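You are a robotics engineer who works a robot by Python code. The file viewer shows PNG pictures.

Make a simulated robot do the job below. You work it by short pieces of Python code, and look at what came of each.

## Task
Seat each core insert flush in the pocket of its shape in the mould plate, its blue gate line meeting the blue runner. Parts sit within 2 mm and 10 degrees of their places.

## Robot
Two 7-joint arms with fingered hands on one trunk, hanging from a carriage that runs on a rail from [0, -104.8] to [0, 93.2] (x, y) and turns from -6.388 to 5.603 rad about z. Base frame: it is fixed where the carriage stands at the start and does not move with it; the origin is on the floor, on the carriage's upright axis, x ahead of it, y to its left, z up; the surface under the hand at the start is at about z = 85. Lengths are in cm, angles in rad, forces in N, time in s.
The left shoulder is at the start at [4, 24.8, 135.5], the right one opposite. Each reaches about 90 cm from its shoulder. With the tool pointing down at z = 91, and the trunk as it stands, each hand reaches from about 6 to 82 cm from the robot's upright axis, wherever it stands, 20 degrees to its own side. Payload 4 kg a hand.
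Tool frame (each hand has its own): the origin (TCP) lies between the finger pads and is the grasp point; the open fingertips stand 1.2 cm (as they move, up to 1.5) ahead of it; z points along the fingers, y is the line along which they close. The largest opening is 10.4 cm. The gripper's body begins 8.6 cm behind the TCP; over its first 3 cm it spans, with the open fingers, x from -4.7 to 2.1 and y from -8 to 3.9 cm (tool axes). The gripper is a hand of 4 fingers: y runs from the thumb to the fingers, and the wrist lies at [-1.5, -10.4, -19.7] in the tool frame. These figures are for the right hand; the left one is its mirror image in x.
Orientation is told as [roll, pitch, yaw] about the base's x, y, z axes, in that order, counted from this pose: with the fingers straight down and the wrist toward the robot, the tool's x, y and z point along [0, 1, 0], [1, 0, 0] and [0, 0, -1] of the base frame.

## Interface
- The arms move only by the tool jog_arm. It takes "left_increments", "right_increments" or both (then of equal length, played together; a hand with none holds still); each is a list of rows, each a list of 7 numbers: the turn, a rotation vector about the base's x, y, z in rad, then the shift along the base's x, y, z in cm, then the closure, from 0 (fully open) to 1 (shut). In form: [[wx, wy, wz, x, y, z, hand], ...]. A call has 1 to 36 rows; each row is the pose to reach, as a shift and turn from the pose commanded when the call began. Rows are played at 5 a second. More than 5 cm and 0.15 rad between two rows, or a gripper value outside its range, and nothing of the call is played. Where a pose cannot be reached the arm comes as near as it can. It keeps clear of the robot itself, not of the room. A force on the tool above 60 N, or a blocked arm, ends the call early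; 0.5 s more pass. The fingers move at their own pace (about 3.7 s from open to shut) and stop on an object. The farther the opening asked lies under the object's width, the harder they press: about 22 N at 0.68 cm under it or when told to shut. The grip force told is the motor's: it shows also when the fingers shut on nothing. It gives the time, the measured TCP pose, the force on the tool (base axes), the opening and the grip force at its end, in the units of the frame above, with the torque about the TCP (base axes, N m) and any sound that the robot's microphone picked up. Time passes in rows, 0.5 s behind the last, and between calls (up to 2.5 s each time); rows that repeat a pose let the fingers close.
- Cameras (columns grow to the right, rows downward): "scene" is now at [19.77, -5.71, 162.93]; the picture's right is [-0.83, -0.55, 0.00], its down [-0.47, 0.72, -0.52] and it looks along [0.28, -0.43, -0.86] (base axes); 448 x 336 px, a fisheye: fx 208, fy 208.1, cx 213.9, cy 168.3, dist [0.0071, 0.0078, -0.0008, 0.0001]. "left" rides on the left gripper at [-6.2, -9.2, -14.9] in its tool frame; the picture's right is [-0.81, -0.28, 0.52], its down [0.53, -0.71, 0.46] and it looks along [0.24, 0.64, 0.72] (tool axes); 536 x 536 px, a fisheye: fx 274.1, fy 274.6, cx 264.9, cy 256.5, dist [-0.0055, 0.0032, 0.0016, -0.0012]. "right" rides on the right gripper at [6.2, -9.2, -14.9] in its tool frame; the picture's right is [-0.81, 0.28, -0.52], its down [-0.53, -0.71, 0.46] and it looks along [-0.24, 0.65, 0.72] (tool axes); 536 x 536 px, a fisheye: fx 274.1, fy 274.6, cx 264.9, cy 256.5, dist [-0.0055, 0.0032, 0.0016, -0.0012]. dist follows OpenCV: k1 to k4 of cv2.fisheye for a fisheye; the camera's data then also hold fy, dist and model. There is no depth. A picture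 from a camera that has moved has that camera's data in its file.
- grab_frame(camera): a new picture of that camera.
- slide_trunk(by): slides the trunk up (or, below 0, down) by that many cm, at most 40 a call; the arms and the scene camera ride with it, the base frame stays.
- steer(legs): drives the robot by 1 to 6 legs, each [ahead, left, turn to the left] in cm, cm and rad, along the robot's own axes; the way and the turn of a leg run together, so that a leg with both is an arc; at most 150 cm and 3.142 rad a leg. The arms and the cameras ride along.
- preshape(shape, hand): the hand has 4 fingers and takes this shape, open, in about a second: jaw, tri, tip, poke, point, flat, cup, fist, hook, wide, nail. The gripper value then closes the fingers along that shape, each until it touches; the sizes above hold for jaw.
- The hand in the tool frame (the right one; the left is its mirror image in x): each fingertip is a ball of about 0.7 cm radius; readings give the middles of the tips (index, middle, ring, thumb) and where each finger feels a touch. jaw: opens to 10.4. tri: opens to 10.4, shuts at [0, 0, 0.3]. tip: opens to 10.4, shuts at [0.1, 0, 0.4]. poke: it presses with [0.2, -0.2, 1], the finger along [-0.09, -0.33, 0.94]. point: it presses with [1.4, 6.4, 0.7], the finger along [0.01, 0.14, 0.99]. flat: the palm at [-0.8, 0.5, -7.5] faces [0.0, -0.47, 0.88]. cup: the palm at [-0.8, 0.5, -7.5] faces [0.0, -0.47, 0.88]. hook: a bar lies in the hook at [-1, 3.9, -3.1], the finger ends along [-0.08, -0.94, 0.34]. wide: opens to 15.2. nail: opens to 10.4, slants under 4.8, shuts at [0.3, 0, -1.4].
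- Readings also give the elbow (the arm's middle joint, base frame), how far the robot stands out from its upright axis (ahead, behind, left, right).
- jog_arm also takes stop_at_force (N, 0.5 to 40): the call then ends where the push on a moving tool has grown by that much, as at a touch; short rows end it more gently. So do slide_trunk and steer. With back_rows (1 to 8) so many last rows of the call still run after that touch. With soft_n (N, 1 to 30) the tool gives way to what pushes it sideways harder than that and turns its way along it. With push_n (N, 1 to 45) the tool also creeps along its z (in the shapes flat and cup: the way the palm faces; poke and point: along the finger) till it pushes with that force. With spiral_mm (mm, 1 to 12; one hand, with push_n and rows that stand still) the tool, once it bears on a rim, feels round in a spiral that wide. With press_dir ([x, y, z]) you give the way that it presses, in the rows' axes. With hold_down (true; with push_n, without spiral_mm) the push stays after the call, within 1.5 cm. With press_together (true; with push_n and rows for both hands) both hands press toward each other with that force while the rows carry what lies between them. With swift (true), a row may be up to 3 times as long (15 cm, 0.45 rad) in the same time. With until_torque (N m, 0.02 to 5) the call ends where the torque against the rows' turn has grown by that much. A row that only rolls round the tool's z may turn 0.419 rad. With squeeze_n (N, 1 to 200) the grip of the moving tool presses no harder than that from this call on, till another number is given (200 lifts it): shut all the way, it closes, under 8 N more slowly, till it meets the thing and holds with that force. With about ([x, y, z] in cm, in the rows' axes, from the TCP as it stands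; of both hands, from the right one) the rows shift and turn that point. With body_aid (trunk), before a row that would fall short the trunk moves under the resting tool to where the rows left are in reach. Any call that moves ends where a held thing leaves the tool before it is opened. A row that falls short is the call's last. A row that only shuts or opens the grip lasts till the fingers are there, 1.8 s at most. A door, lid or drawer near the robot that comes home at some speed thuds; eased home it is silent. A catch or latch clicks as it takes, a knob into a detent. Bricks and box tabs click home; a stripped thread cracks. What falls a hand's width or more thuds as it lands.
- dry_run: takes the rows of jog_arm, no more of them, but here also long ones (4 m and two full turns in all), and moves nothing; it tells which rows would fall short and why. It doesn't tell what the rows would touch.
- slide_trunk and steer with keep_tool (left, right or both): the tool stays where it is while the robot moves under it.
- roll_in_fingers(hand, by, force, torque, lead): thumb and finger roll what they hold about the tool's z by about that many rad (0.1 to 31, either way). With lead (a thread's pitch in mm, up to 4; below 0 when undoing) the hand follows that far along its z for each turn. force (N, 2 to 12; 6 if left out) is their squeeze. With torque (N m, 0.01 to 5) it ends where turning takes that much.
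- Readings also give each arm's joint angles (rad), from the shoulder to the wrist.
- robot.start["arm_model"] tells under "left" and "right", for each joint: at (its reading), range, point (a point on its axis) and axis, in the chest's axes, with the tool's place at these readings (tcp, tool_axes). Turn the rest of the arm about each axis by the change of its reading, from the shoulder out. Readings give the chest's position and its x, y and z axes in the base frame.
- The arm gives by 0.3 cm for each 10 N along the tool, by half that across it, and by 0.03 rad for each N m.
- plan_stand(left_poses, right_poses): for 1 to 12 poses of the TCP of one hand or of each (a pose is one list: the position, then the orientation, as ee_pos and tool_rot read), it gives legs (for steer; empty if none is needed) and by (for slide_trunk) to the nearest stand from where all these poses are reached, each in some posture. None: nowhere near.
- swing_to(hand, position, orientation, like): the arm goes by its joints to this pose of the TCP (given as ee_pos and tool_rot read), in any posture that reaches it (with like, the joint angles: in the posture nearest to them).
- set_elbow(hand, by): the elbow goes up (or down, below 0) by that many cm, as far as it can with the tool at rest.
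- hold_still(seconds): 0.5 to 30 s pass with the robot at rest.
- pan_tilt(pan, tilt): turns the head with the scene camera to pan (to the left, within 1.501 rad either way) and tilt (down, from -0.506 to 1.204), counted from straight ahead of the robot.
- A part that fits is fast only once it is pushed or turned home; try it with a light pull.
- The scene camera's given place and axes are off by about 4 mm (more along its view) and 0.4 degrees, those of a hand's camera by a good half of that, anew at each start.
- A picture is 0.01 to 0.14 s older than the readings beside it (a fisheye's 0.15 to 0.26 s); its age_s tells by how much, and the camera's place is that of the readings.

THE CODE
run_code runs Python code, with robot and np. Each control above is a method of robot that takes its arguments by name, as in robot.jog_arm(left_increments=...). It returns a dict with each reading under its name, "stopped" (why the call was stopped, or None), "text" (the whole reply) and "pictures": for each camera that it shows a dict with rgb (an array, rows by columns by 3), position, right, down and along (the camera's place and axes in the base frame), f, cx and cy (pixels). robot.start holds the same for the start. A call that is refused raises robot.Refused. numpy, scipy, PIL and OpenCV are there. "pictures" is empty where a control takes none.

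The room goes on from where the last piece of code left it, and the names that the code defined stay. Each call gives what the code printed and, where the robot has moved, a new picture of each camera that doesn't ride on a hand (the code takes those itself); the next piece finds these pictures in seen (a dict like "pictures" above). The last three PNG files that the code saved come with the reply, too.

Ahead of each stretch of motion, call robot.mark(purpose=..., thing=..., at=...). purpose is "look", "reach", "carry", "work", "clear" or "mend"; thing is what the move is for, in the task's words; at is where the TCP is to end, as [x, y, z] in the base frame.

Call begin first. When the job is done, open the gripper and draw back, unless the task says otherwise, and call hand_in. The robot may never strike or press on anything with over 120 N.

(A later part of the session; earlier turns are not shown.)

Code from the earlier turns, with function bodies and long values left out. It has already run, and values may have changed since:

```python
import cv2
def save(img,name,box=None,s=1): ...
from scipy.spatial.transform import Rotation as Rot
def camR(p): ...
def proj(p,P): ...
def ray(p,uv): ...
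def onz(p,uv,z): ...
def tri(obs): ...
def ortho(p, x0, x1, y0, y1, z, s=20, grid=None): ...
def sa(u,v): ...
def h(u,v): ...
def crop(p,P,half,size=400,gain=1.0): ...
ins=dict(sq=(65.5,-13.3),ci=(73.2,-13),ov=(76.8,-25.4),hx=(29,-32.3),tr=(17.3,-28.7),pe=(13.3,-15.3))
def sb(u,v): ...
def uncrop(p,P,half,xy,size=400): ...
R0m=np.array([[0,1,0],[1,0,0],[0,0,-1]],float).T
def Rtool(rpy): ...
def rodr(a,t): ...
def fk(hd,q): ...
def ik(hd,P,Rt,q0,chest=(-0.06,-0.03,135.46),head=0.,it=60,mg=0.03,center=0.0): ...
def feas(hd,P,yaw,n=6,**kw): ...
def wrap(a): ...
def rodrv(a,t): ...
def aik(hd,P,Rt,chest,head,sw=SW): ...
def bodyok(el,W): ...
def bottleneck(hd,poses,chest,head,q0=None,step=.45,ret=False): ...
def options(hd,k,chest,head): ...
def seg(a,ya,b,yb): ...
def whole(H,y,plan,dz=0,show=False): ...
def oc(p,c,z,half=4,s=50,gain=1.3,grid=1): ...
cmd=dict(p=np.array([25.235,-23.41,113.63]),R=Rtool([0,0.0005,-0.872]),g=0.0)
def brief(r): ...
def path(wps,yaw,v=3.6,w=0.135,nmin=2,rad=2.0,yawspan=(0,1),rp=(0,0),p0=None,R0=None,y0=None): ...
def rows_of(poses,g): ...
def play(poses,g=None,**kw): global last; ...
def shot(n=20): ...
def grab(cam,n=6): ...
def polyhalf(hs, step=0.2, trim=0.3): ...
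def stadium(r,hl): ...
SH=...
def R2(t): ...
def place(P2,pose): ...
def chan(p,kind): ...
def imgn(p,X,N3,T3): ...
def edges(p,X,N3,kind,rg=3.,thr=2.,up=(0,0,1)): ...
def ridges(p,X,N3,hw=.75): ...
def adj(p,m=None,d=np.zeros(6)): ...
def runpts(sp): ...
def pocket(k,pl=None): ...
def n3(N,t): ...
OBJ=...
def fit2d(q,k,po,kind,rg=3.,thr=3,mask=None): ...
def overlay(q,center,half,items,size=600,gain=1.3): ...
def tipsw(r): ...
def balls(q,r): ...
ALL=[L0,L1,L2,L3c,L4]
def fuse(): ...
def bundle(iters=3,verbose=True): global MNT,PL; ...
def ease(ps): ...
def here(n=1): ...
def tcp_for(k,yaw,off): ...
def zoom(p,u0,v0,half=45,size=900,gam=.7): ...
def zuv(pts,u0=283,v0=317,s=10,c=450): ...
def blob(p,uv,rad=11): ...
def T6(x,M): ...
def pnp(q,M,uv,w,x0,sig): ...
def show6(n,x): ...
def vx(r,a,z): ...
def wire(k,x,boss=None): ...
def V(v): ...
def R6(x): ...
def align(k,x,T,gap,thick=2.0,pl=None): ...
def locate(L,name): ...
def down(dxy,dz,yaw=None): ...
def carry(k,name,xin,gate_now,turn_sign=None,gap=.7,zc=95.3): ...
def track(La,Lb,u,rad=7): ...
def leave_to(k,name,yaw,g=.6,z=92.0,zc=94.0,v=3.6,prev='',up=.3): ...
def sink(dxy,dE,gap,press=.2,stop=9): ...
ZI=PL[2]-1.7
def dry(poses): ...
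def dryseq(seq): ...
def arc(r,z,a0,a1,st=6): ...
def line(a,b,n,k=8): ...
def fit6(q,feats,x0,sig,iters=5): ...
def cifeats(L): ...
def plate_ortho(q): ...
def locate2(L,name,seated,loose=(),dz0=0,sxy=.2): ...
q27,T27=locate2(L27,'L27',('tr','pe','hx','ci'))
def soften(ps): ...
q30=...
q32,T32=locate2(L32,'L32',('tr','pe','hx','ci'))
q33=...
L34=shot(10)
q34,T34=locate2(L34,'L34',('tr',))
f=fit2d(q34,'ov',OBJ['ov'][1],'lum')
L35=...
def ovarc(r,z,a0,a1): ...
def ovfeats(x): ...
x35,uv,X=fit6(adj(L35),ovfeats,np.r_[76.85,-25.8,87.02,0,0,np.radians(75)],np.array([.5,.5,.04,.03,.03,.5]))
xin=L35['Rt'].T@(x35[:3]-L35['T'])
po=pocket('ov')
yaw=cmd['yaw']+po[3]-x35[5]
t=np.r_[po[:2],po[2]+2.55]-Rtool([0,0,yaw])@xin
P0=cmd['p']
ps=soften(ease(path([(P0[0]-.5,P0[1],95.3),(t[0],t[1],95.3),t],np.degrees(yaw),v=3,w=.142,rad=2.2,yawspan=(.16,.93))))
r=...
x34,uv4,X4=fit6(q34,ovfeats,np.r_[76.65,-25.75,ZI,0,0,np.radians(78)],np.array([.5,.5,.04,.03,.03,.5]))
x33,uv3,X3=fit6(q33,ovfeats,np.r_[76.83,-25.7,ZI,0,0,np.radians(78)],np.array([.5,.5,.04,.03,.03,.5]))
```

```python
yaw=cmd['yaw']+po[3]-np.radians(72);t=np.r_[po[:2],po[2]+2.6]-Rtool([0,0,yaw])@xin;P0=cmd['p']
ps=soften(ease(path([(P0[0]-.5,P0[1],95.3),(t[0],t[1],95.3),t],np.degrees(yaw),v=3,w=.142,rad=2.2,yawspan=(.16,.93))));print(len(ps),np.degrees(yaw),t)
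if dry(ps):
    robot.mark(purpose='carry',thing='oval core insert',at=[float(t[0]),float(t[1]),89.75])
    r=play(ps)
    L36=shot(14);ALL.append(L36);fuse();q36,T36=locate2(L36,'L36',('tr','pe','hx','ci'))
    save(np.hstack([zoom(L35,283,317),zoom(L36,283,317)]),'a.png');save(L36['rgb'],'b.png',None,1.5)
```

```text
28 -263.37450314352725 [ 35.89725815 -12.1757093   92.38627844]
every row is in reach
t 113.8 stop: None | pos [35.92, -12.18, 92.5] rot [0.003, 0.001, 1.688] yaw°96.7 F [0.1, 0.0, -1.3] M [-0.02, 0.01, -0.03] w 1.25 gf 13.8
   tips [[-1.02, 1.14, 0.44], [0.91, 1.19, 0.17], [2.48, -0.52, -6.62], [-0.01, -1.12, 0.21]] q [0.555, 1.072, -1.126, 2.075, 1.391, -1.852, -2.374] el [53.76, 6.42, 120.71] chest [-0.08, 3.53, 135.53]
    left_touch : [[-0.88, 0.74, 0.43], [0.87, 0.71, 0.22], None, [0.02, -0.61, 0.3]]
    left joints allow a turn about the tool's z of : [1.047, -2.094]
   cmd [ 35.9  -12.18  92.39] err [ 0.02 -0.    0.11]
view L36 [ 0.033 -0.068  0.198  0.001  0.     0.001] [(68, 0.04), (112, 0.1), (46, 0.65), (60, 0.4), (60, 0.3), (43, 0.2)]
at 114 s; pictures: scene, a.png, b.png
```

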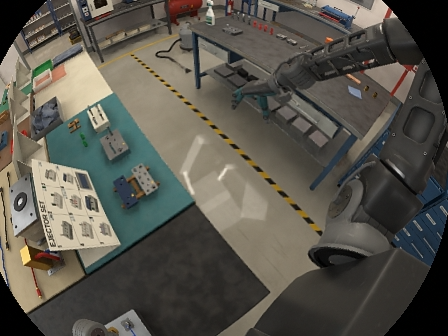

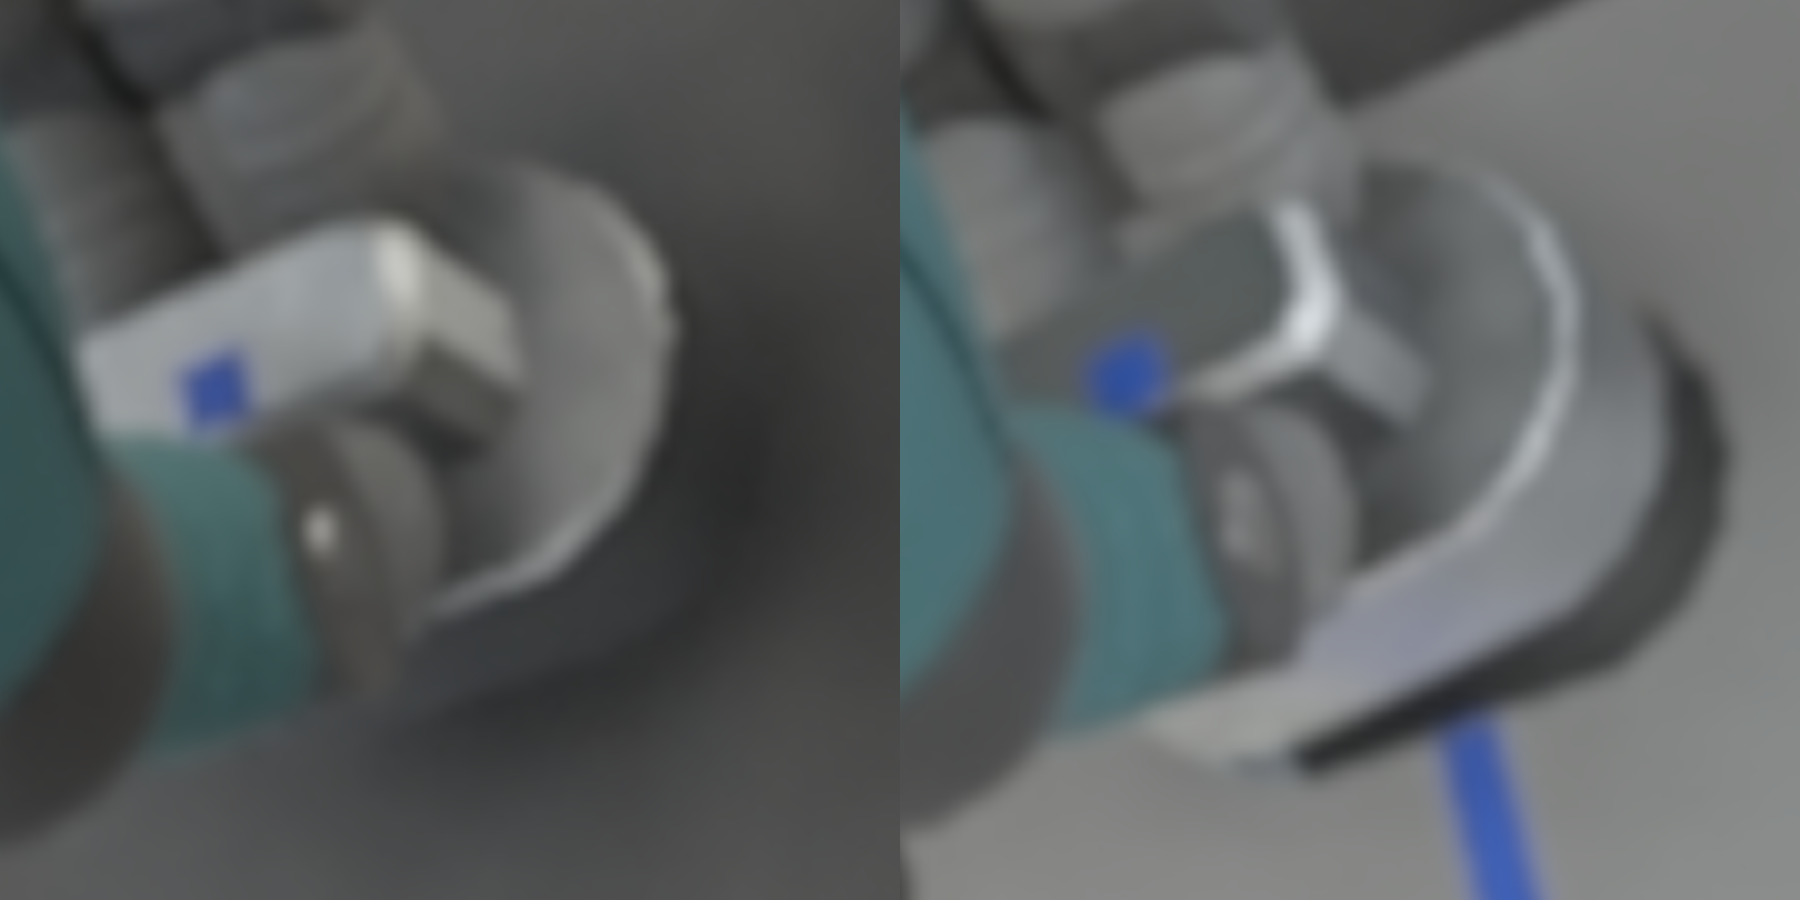

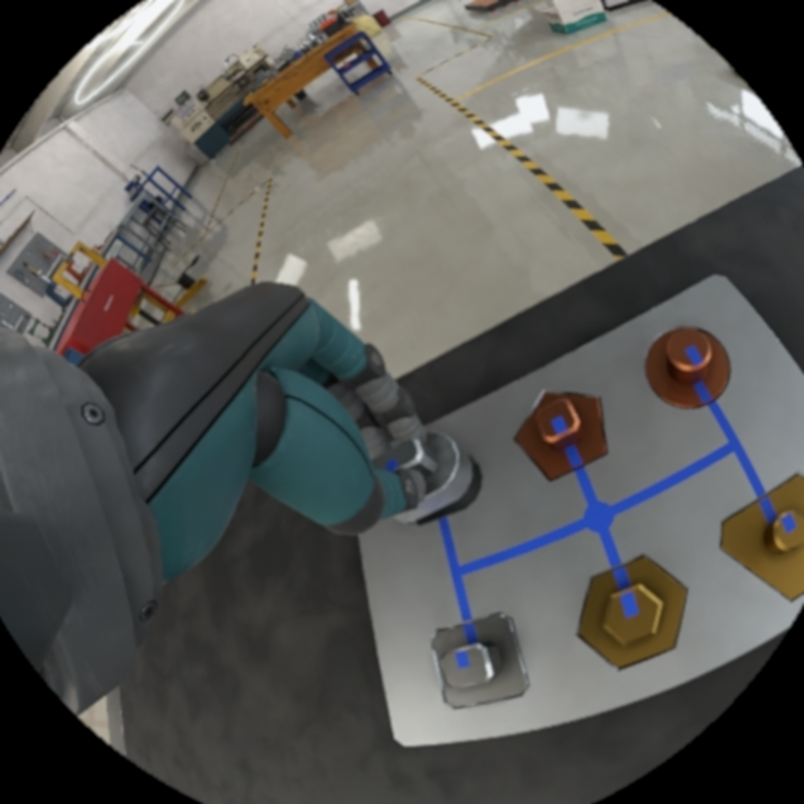

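```python
def ovfeats2(x):
    return [line([1.55,-1,-1.8],[1.55,.95,-1.8],[1,0,0],14)+('lum',1.8),ovarc(1.55,-1.8,8,100)+('lum',1.5),line([1.44,.2,0],[1.44,.9,0],[1,0,0],5)+('dark',1),ovarc(1.44,0,8,130)+('dark',1)]+ovfeats(x)[3:]
pred=T36+L36['Rt']@(xin+[0,.1,.04])
x36,uv,X=fit6(q36,ovfeats2,np.r_[pred,0,0,np.radians(-83)],np.array([.5,.5,.04,.1,.1,.5]),iters=7);show6('L36',x36)
print('pred',pred,'bottom',T6(x36,np.array([[0,0,-2]]))[0],'pocket',po,'in tool',L36['Rt'].T@(x36[:3]-T36),T36,L36['T'])
save(overlay(q36,T36-[0,0,1.5],48,[(X,(0,255,0)),(onz(q36,uv,80),(255,0,0)),(place(SH['ov'][0],po),(255,255,0))],size=900,gain=1.5),'a.png')
P,E=align('ov',x36,T36,.7)
```

```text
residuals [(14, -0.01, 0.06), (12, 0.04, 0.1), (4, -0.58, 0.42), (16, -0.18, 0.23), (3, 0.06, 0.09), (3, 0.01, 0.14), (3, 0.08, 0.0), (3, 0.18, 0.09)]
L36 [ 35.77 -12.21  91.59] tilt x,y, yaw ° [ -3.3   0.8 -84.8]
pred [ 35.79919956 -12.17025124  91.59018535] bottom [ 35.74549437 -12.32401857  89.5981331 ] pocket [ 35.76807824 -12.25770186  88.77085581  -1.56860599] in tool [ 0.16770064 -0.00161514  1.05112992] [ 35.9432095  -12.18615179  92.64518649] [ 35.91021125 -12.11814014  92.44700415]
shift [-0.02 -0.12 -0.12] to [ 35.87 -12.3   92.26] [  -1.2   -3.2 -268.4]
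at 114 s; pictures: a.png
```

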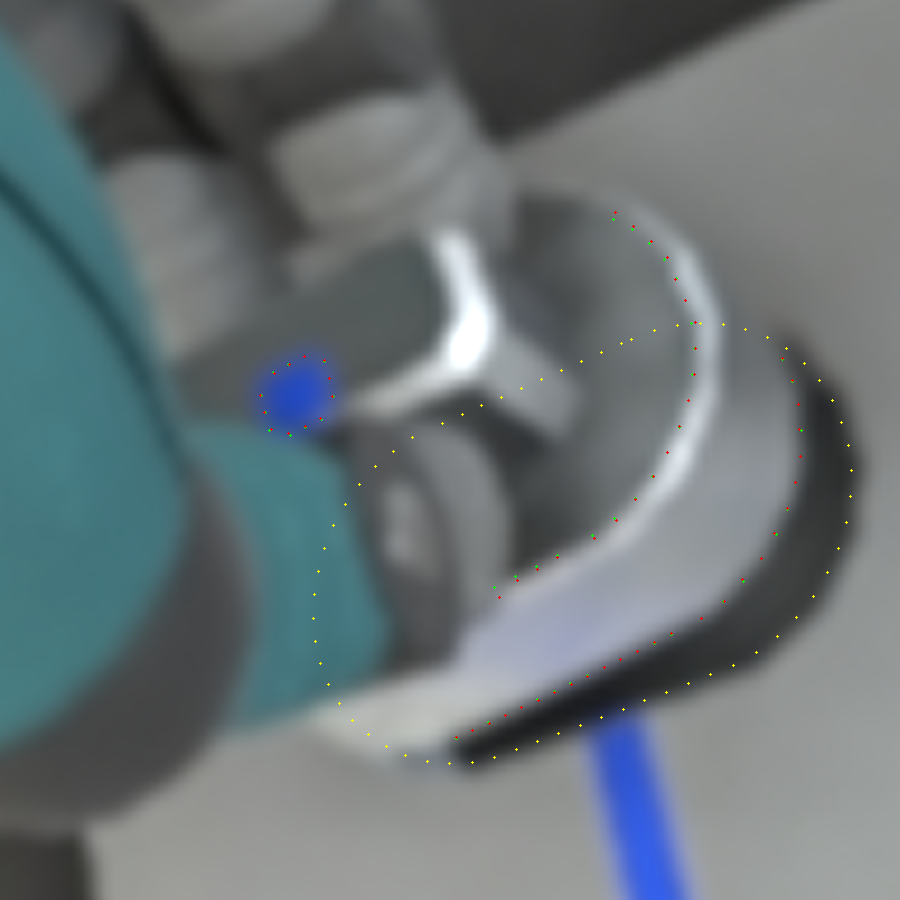

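```python
P0,E0=here()[0]
E=Rot.from_matrix(rodr([0,0,1],np.radians(-5))@rodr([1,0,0],np.radians(2.5))@cmd['R']@R0m.T).as_euler('xyz');E[2]=E0[2]+wrap(E[2]-E0[2])
robot.mark(purpose='work',thing='oval core insert into its pocket',at=[35.93,-12.25,89.7])
r=sink([.02,-.08],E-E0,.72)
L37=shot(10);ALL.append(L37);fuse();q37,T37=locate2(L37,'L37',('tr','pe','hx','ci'))
print(T37)
save(zoom(L37,283,317,55),'a.png')
```

```text
t 116.3 stop: None | pos [35.99, -12.29, 89.78] rot [-0.004, -0.042, 1.6] yaw°91.7 F [1.0, -1.5, 4.5] M [-0.06, -0.05, 0.02] w 1.27 gf 13.9
   tips [[-0.76, 1.1, 0.46], [0.91, 1.19, 0.17], [2.48, -0.52, -6.62], [0.03, -1.15, 0.25]] q [0.62, 1.011, -1.253, 1.99, 1.347, -1.854, -2.447] el [53.3, 4.29, 119.76] chest [-0.05, 3.51, 135.5]
    left_touch : [[-0.8, 0.7, 0.39], [0.82, 0.72, 0.18], None, [0.03, -0.92, 0.48]]
    left joints allow a turn about the tool's z of : [0.873, -2.269]
   cmd [ 35.92 -12.26  89.47] err [ 0.07 -0.03  0.31]
view L37 [ 0.019 -0.055  0.072  0.002  0.001  0.001] [(68, 0.06), (105, 0.2), (36, 0.9), (60, 0.6), (58, 0.45), (43, 0.4)]
[ 35.98748525 -12.3205769   89.84575889]
at 116 s; pictures: scene, a.png
```

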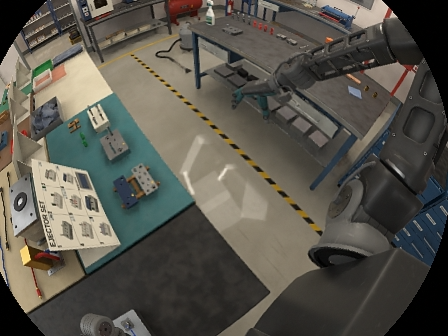

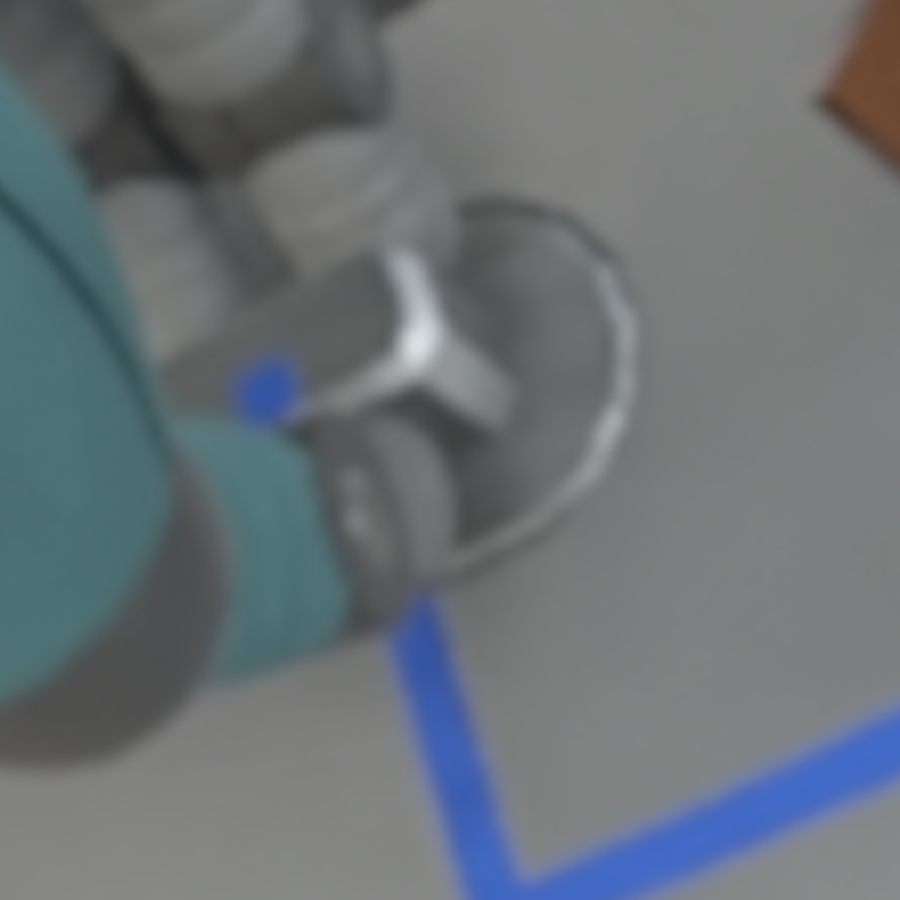

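```python
P0,E0=here()[0]
robot.mark(purpose='clear',thing='oval core insert',at=[37.0,-5.0,103.0])
r=play([(P0+[0,0,.3],E0),(P0+[0,0,.55],E0),(P0+[0,0,.55],E0)],.6)
ps=soften(ease(path([(P0[0],P0[1],96),(37,-5,103)],-245,rad=3,v=3,yawspan=(.2,1))))
if r['left_grip_width']>3 and dry(ps):
    r=play(ps,[.5,.3]+[0]*(len(ps)-2))
    L38=shot(20);ALL.append(L38);fuse();q38,T38=locate2(L38,'L38',('tr','pe','hx','ci'))
    save(L38['rgb'],'a.png',None,2);save(plate_ortho(q38),'b.png')
```

```text
t 117.3 stop: None | pos [35.94, -12.31, 90.13] rot [-0.003, -0.043, 1.599] yaw°91.6 F [-0.9, 0.0, 0.5] M [0.01, 0.05, 0.0] w 3.89 gf 0.1
   tips [[-0.77, 2.78, 0.3], [0.94, 2.71, 0.36], [2.43, -0.64, -6.06], [0.08, -2.8, 0.2]] q [0.623, 1.014, -1.25, 1.998, 1.354, -1.861, -2.443] el [53.31, 4.38, 119.85] chest [-0.07, 3.53, 135.48]
    left joints allow a turn about the tool's z of : [0.873, -2.269]
   cmd [ 35.92 -12.26  90.02] err [ 0.02 -0.05  0.11]
every row is in reach
t 119.3 stop: None | pos [37.04, -4.97, 103.14] rot [-0.004, -0.001, 2.005] yaw°114.9 F [0.3, -0.3, -0.6] M [0.02, -0.03, 0.0] w 9.67 gf 0.1
   tips [[-0.82, 5.9, 0.33], [0.86, 5.86, 0.43], [2.52, -0.64, -5.53], [0.03, -5.96, 0.1]] q [0.682, 1.522, -1.121, 2.407, 1.756, -1.669, -2.154] el [56.63, 14.33, 132.55] chest [-0.08, 3.53, 135.53]
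    left joints allow a turn about the tool's z of : [0.698, -1.571]
   cmd [ 37.  -5. 103.] err [0.04 0.03 0.14]
view L38 [ 0.044 -0.072 -0.062 -0.001  0.001  0.001] [(68, 0.04), (118, 0.2), (40, 0.5), (59, 0.5), (60, 0.2), (43, 0.1)]
at 120 s; pictures: scene, a.png, b.png
```

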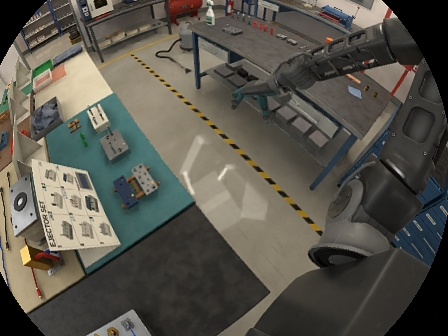

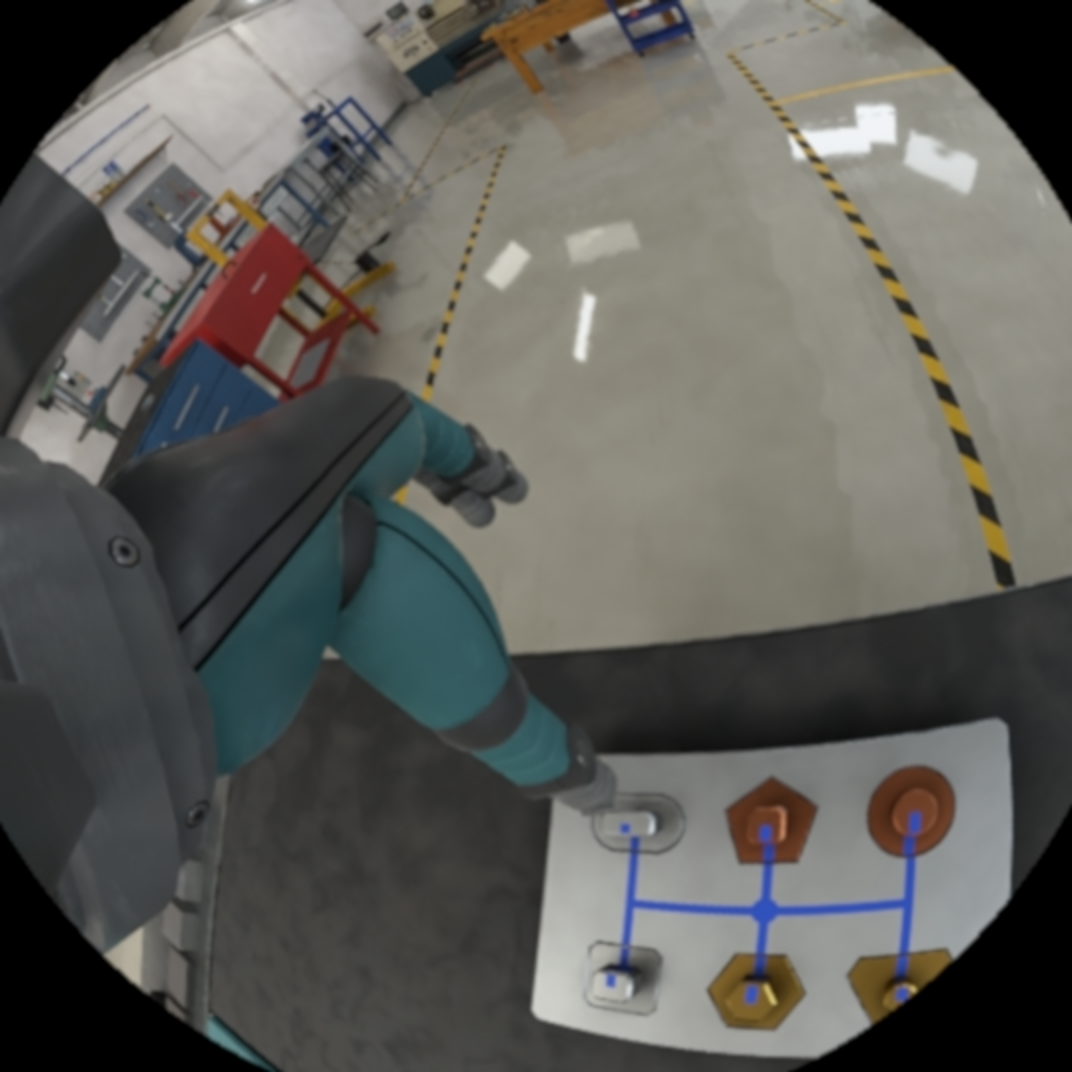

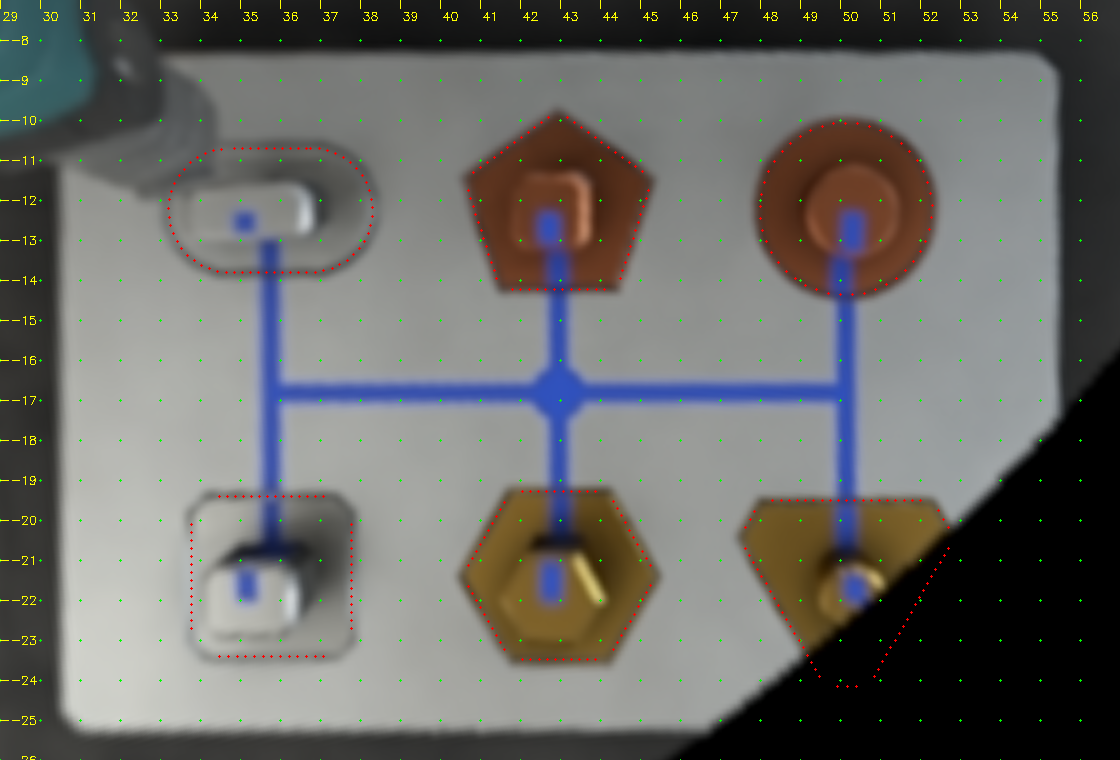

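```python
rm=dict(hx=.46,tr=.32,pe=.42,ci=.46,sq=.37,ov=.25)
use=dict(hx=(q38,q36,q32,q27),tr=(q36,q32,q27,q30),pe=(q38,q36,q27,q30),ci=(q38,q36,q32,q27),sq=(q38,q36,q37,q32),ov=(q38,q37))
for k in rm:
    po=pocket(k);x=np.r_[po[:3],0,0,po[3]];X0=T6(x,np.array([[rm[k],0,1.61]]))[0]
    def b(q):
        im=oc(q,X0,X0[2],.6,50,1.0,None).astype(float);B=im[...,2]-(im[...,0]+im[...,1])/2
        K=cv2.blur(B,(28,int(rm[k]*100)));K2=K[15:45,15:45];i,j=np.unravel_index(K2.argmax(),K2.shape)
        return proj(q,X0+[(j+15-29.5)/50,-(i+15-29.5)/50,0])
    X,e=tri([(q,b(q)) for q in use[k]]);print(k,'boss mark off by (mm)',((X-X0)*10).round(1),'max px',np.abs(e).max())
po=pocket('ci')
for nm,q in(('L38',q38),('L36',q36),('L32',q32)):
    c=fit2d(q,'ci',po,'warm')[0];X=place(np.array([[1.6,0],[1.75,0],[1.9,0]]),po);uv,n,ok=ridges(q,X,n3(np.array([[0,1.]]*3),po[3]),hw=.6)
    d=onz(q,uv,po[2])[:,:2].mean(0)-c[:2];print(nm,'round insert centre off (mm)',((c-po)[:2]*10).round(1),'gate off °',np.degrees(wrap(np.arctan2(d[1],d[0])-po[3])).round(1))
Sf=grab('scene',4);Pc=np.array([[37.9,-49.5,110.86],[22.55,-49.2,85.4]])
im=np.clip(Sf['rgb'],0,255).astype(np.uint8);im=cv2.resize(im,None,fx=3,fy=3,interpolation=cv2.INTER_CUBIC)
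for u,v in proj(Sf,Pc): cv2.circle(im,(int(u*3+1),int(v*3+1)),5,(255,0,0),1)
save(im,'a.png')
```

```text
hx boss mark off by (mm) [ 0.1 -0.  -0.6] max px 0.5
tr boss mark off by (mm) [ 0.1 -0.3 -0.4] max px 0.5
pe boss mark off by (mm) [-0.1  0.3  0.1] max px 0.6
ci boss mark off by (mm) [-0.4  0.   0.2] max px 0.5
sq boss mark off by (mm) [-0.2 -0.3 -0.5] max px 0.1
ov boss mark off by (mm) [-0.1  0.5 -0.5] max px 0.2
L38 round insert centre off (mm) [-0.1  0.1] gate off ° -3.5
L36 round insert centre off (mm) [-0.3 -0.2] gate off ° -3.1
L32 round insert centre off (mm) [0.2 0.1] gate off ° -4.2
at 122 s; pictures: a.png
```

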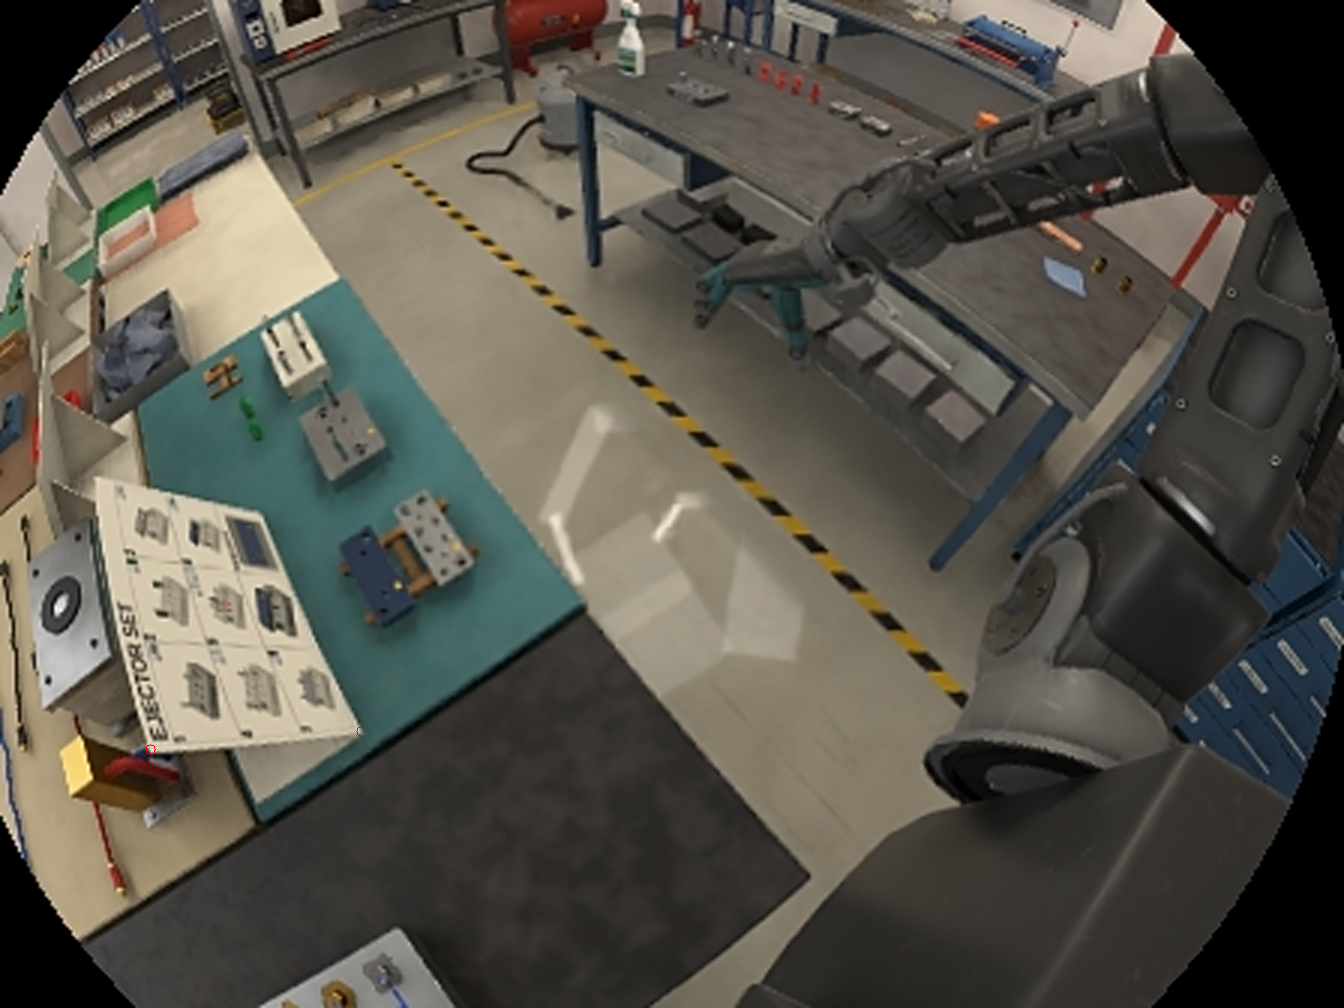

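Request:
hand_in()

```text
Handed in.
```

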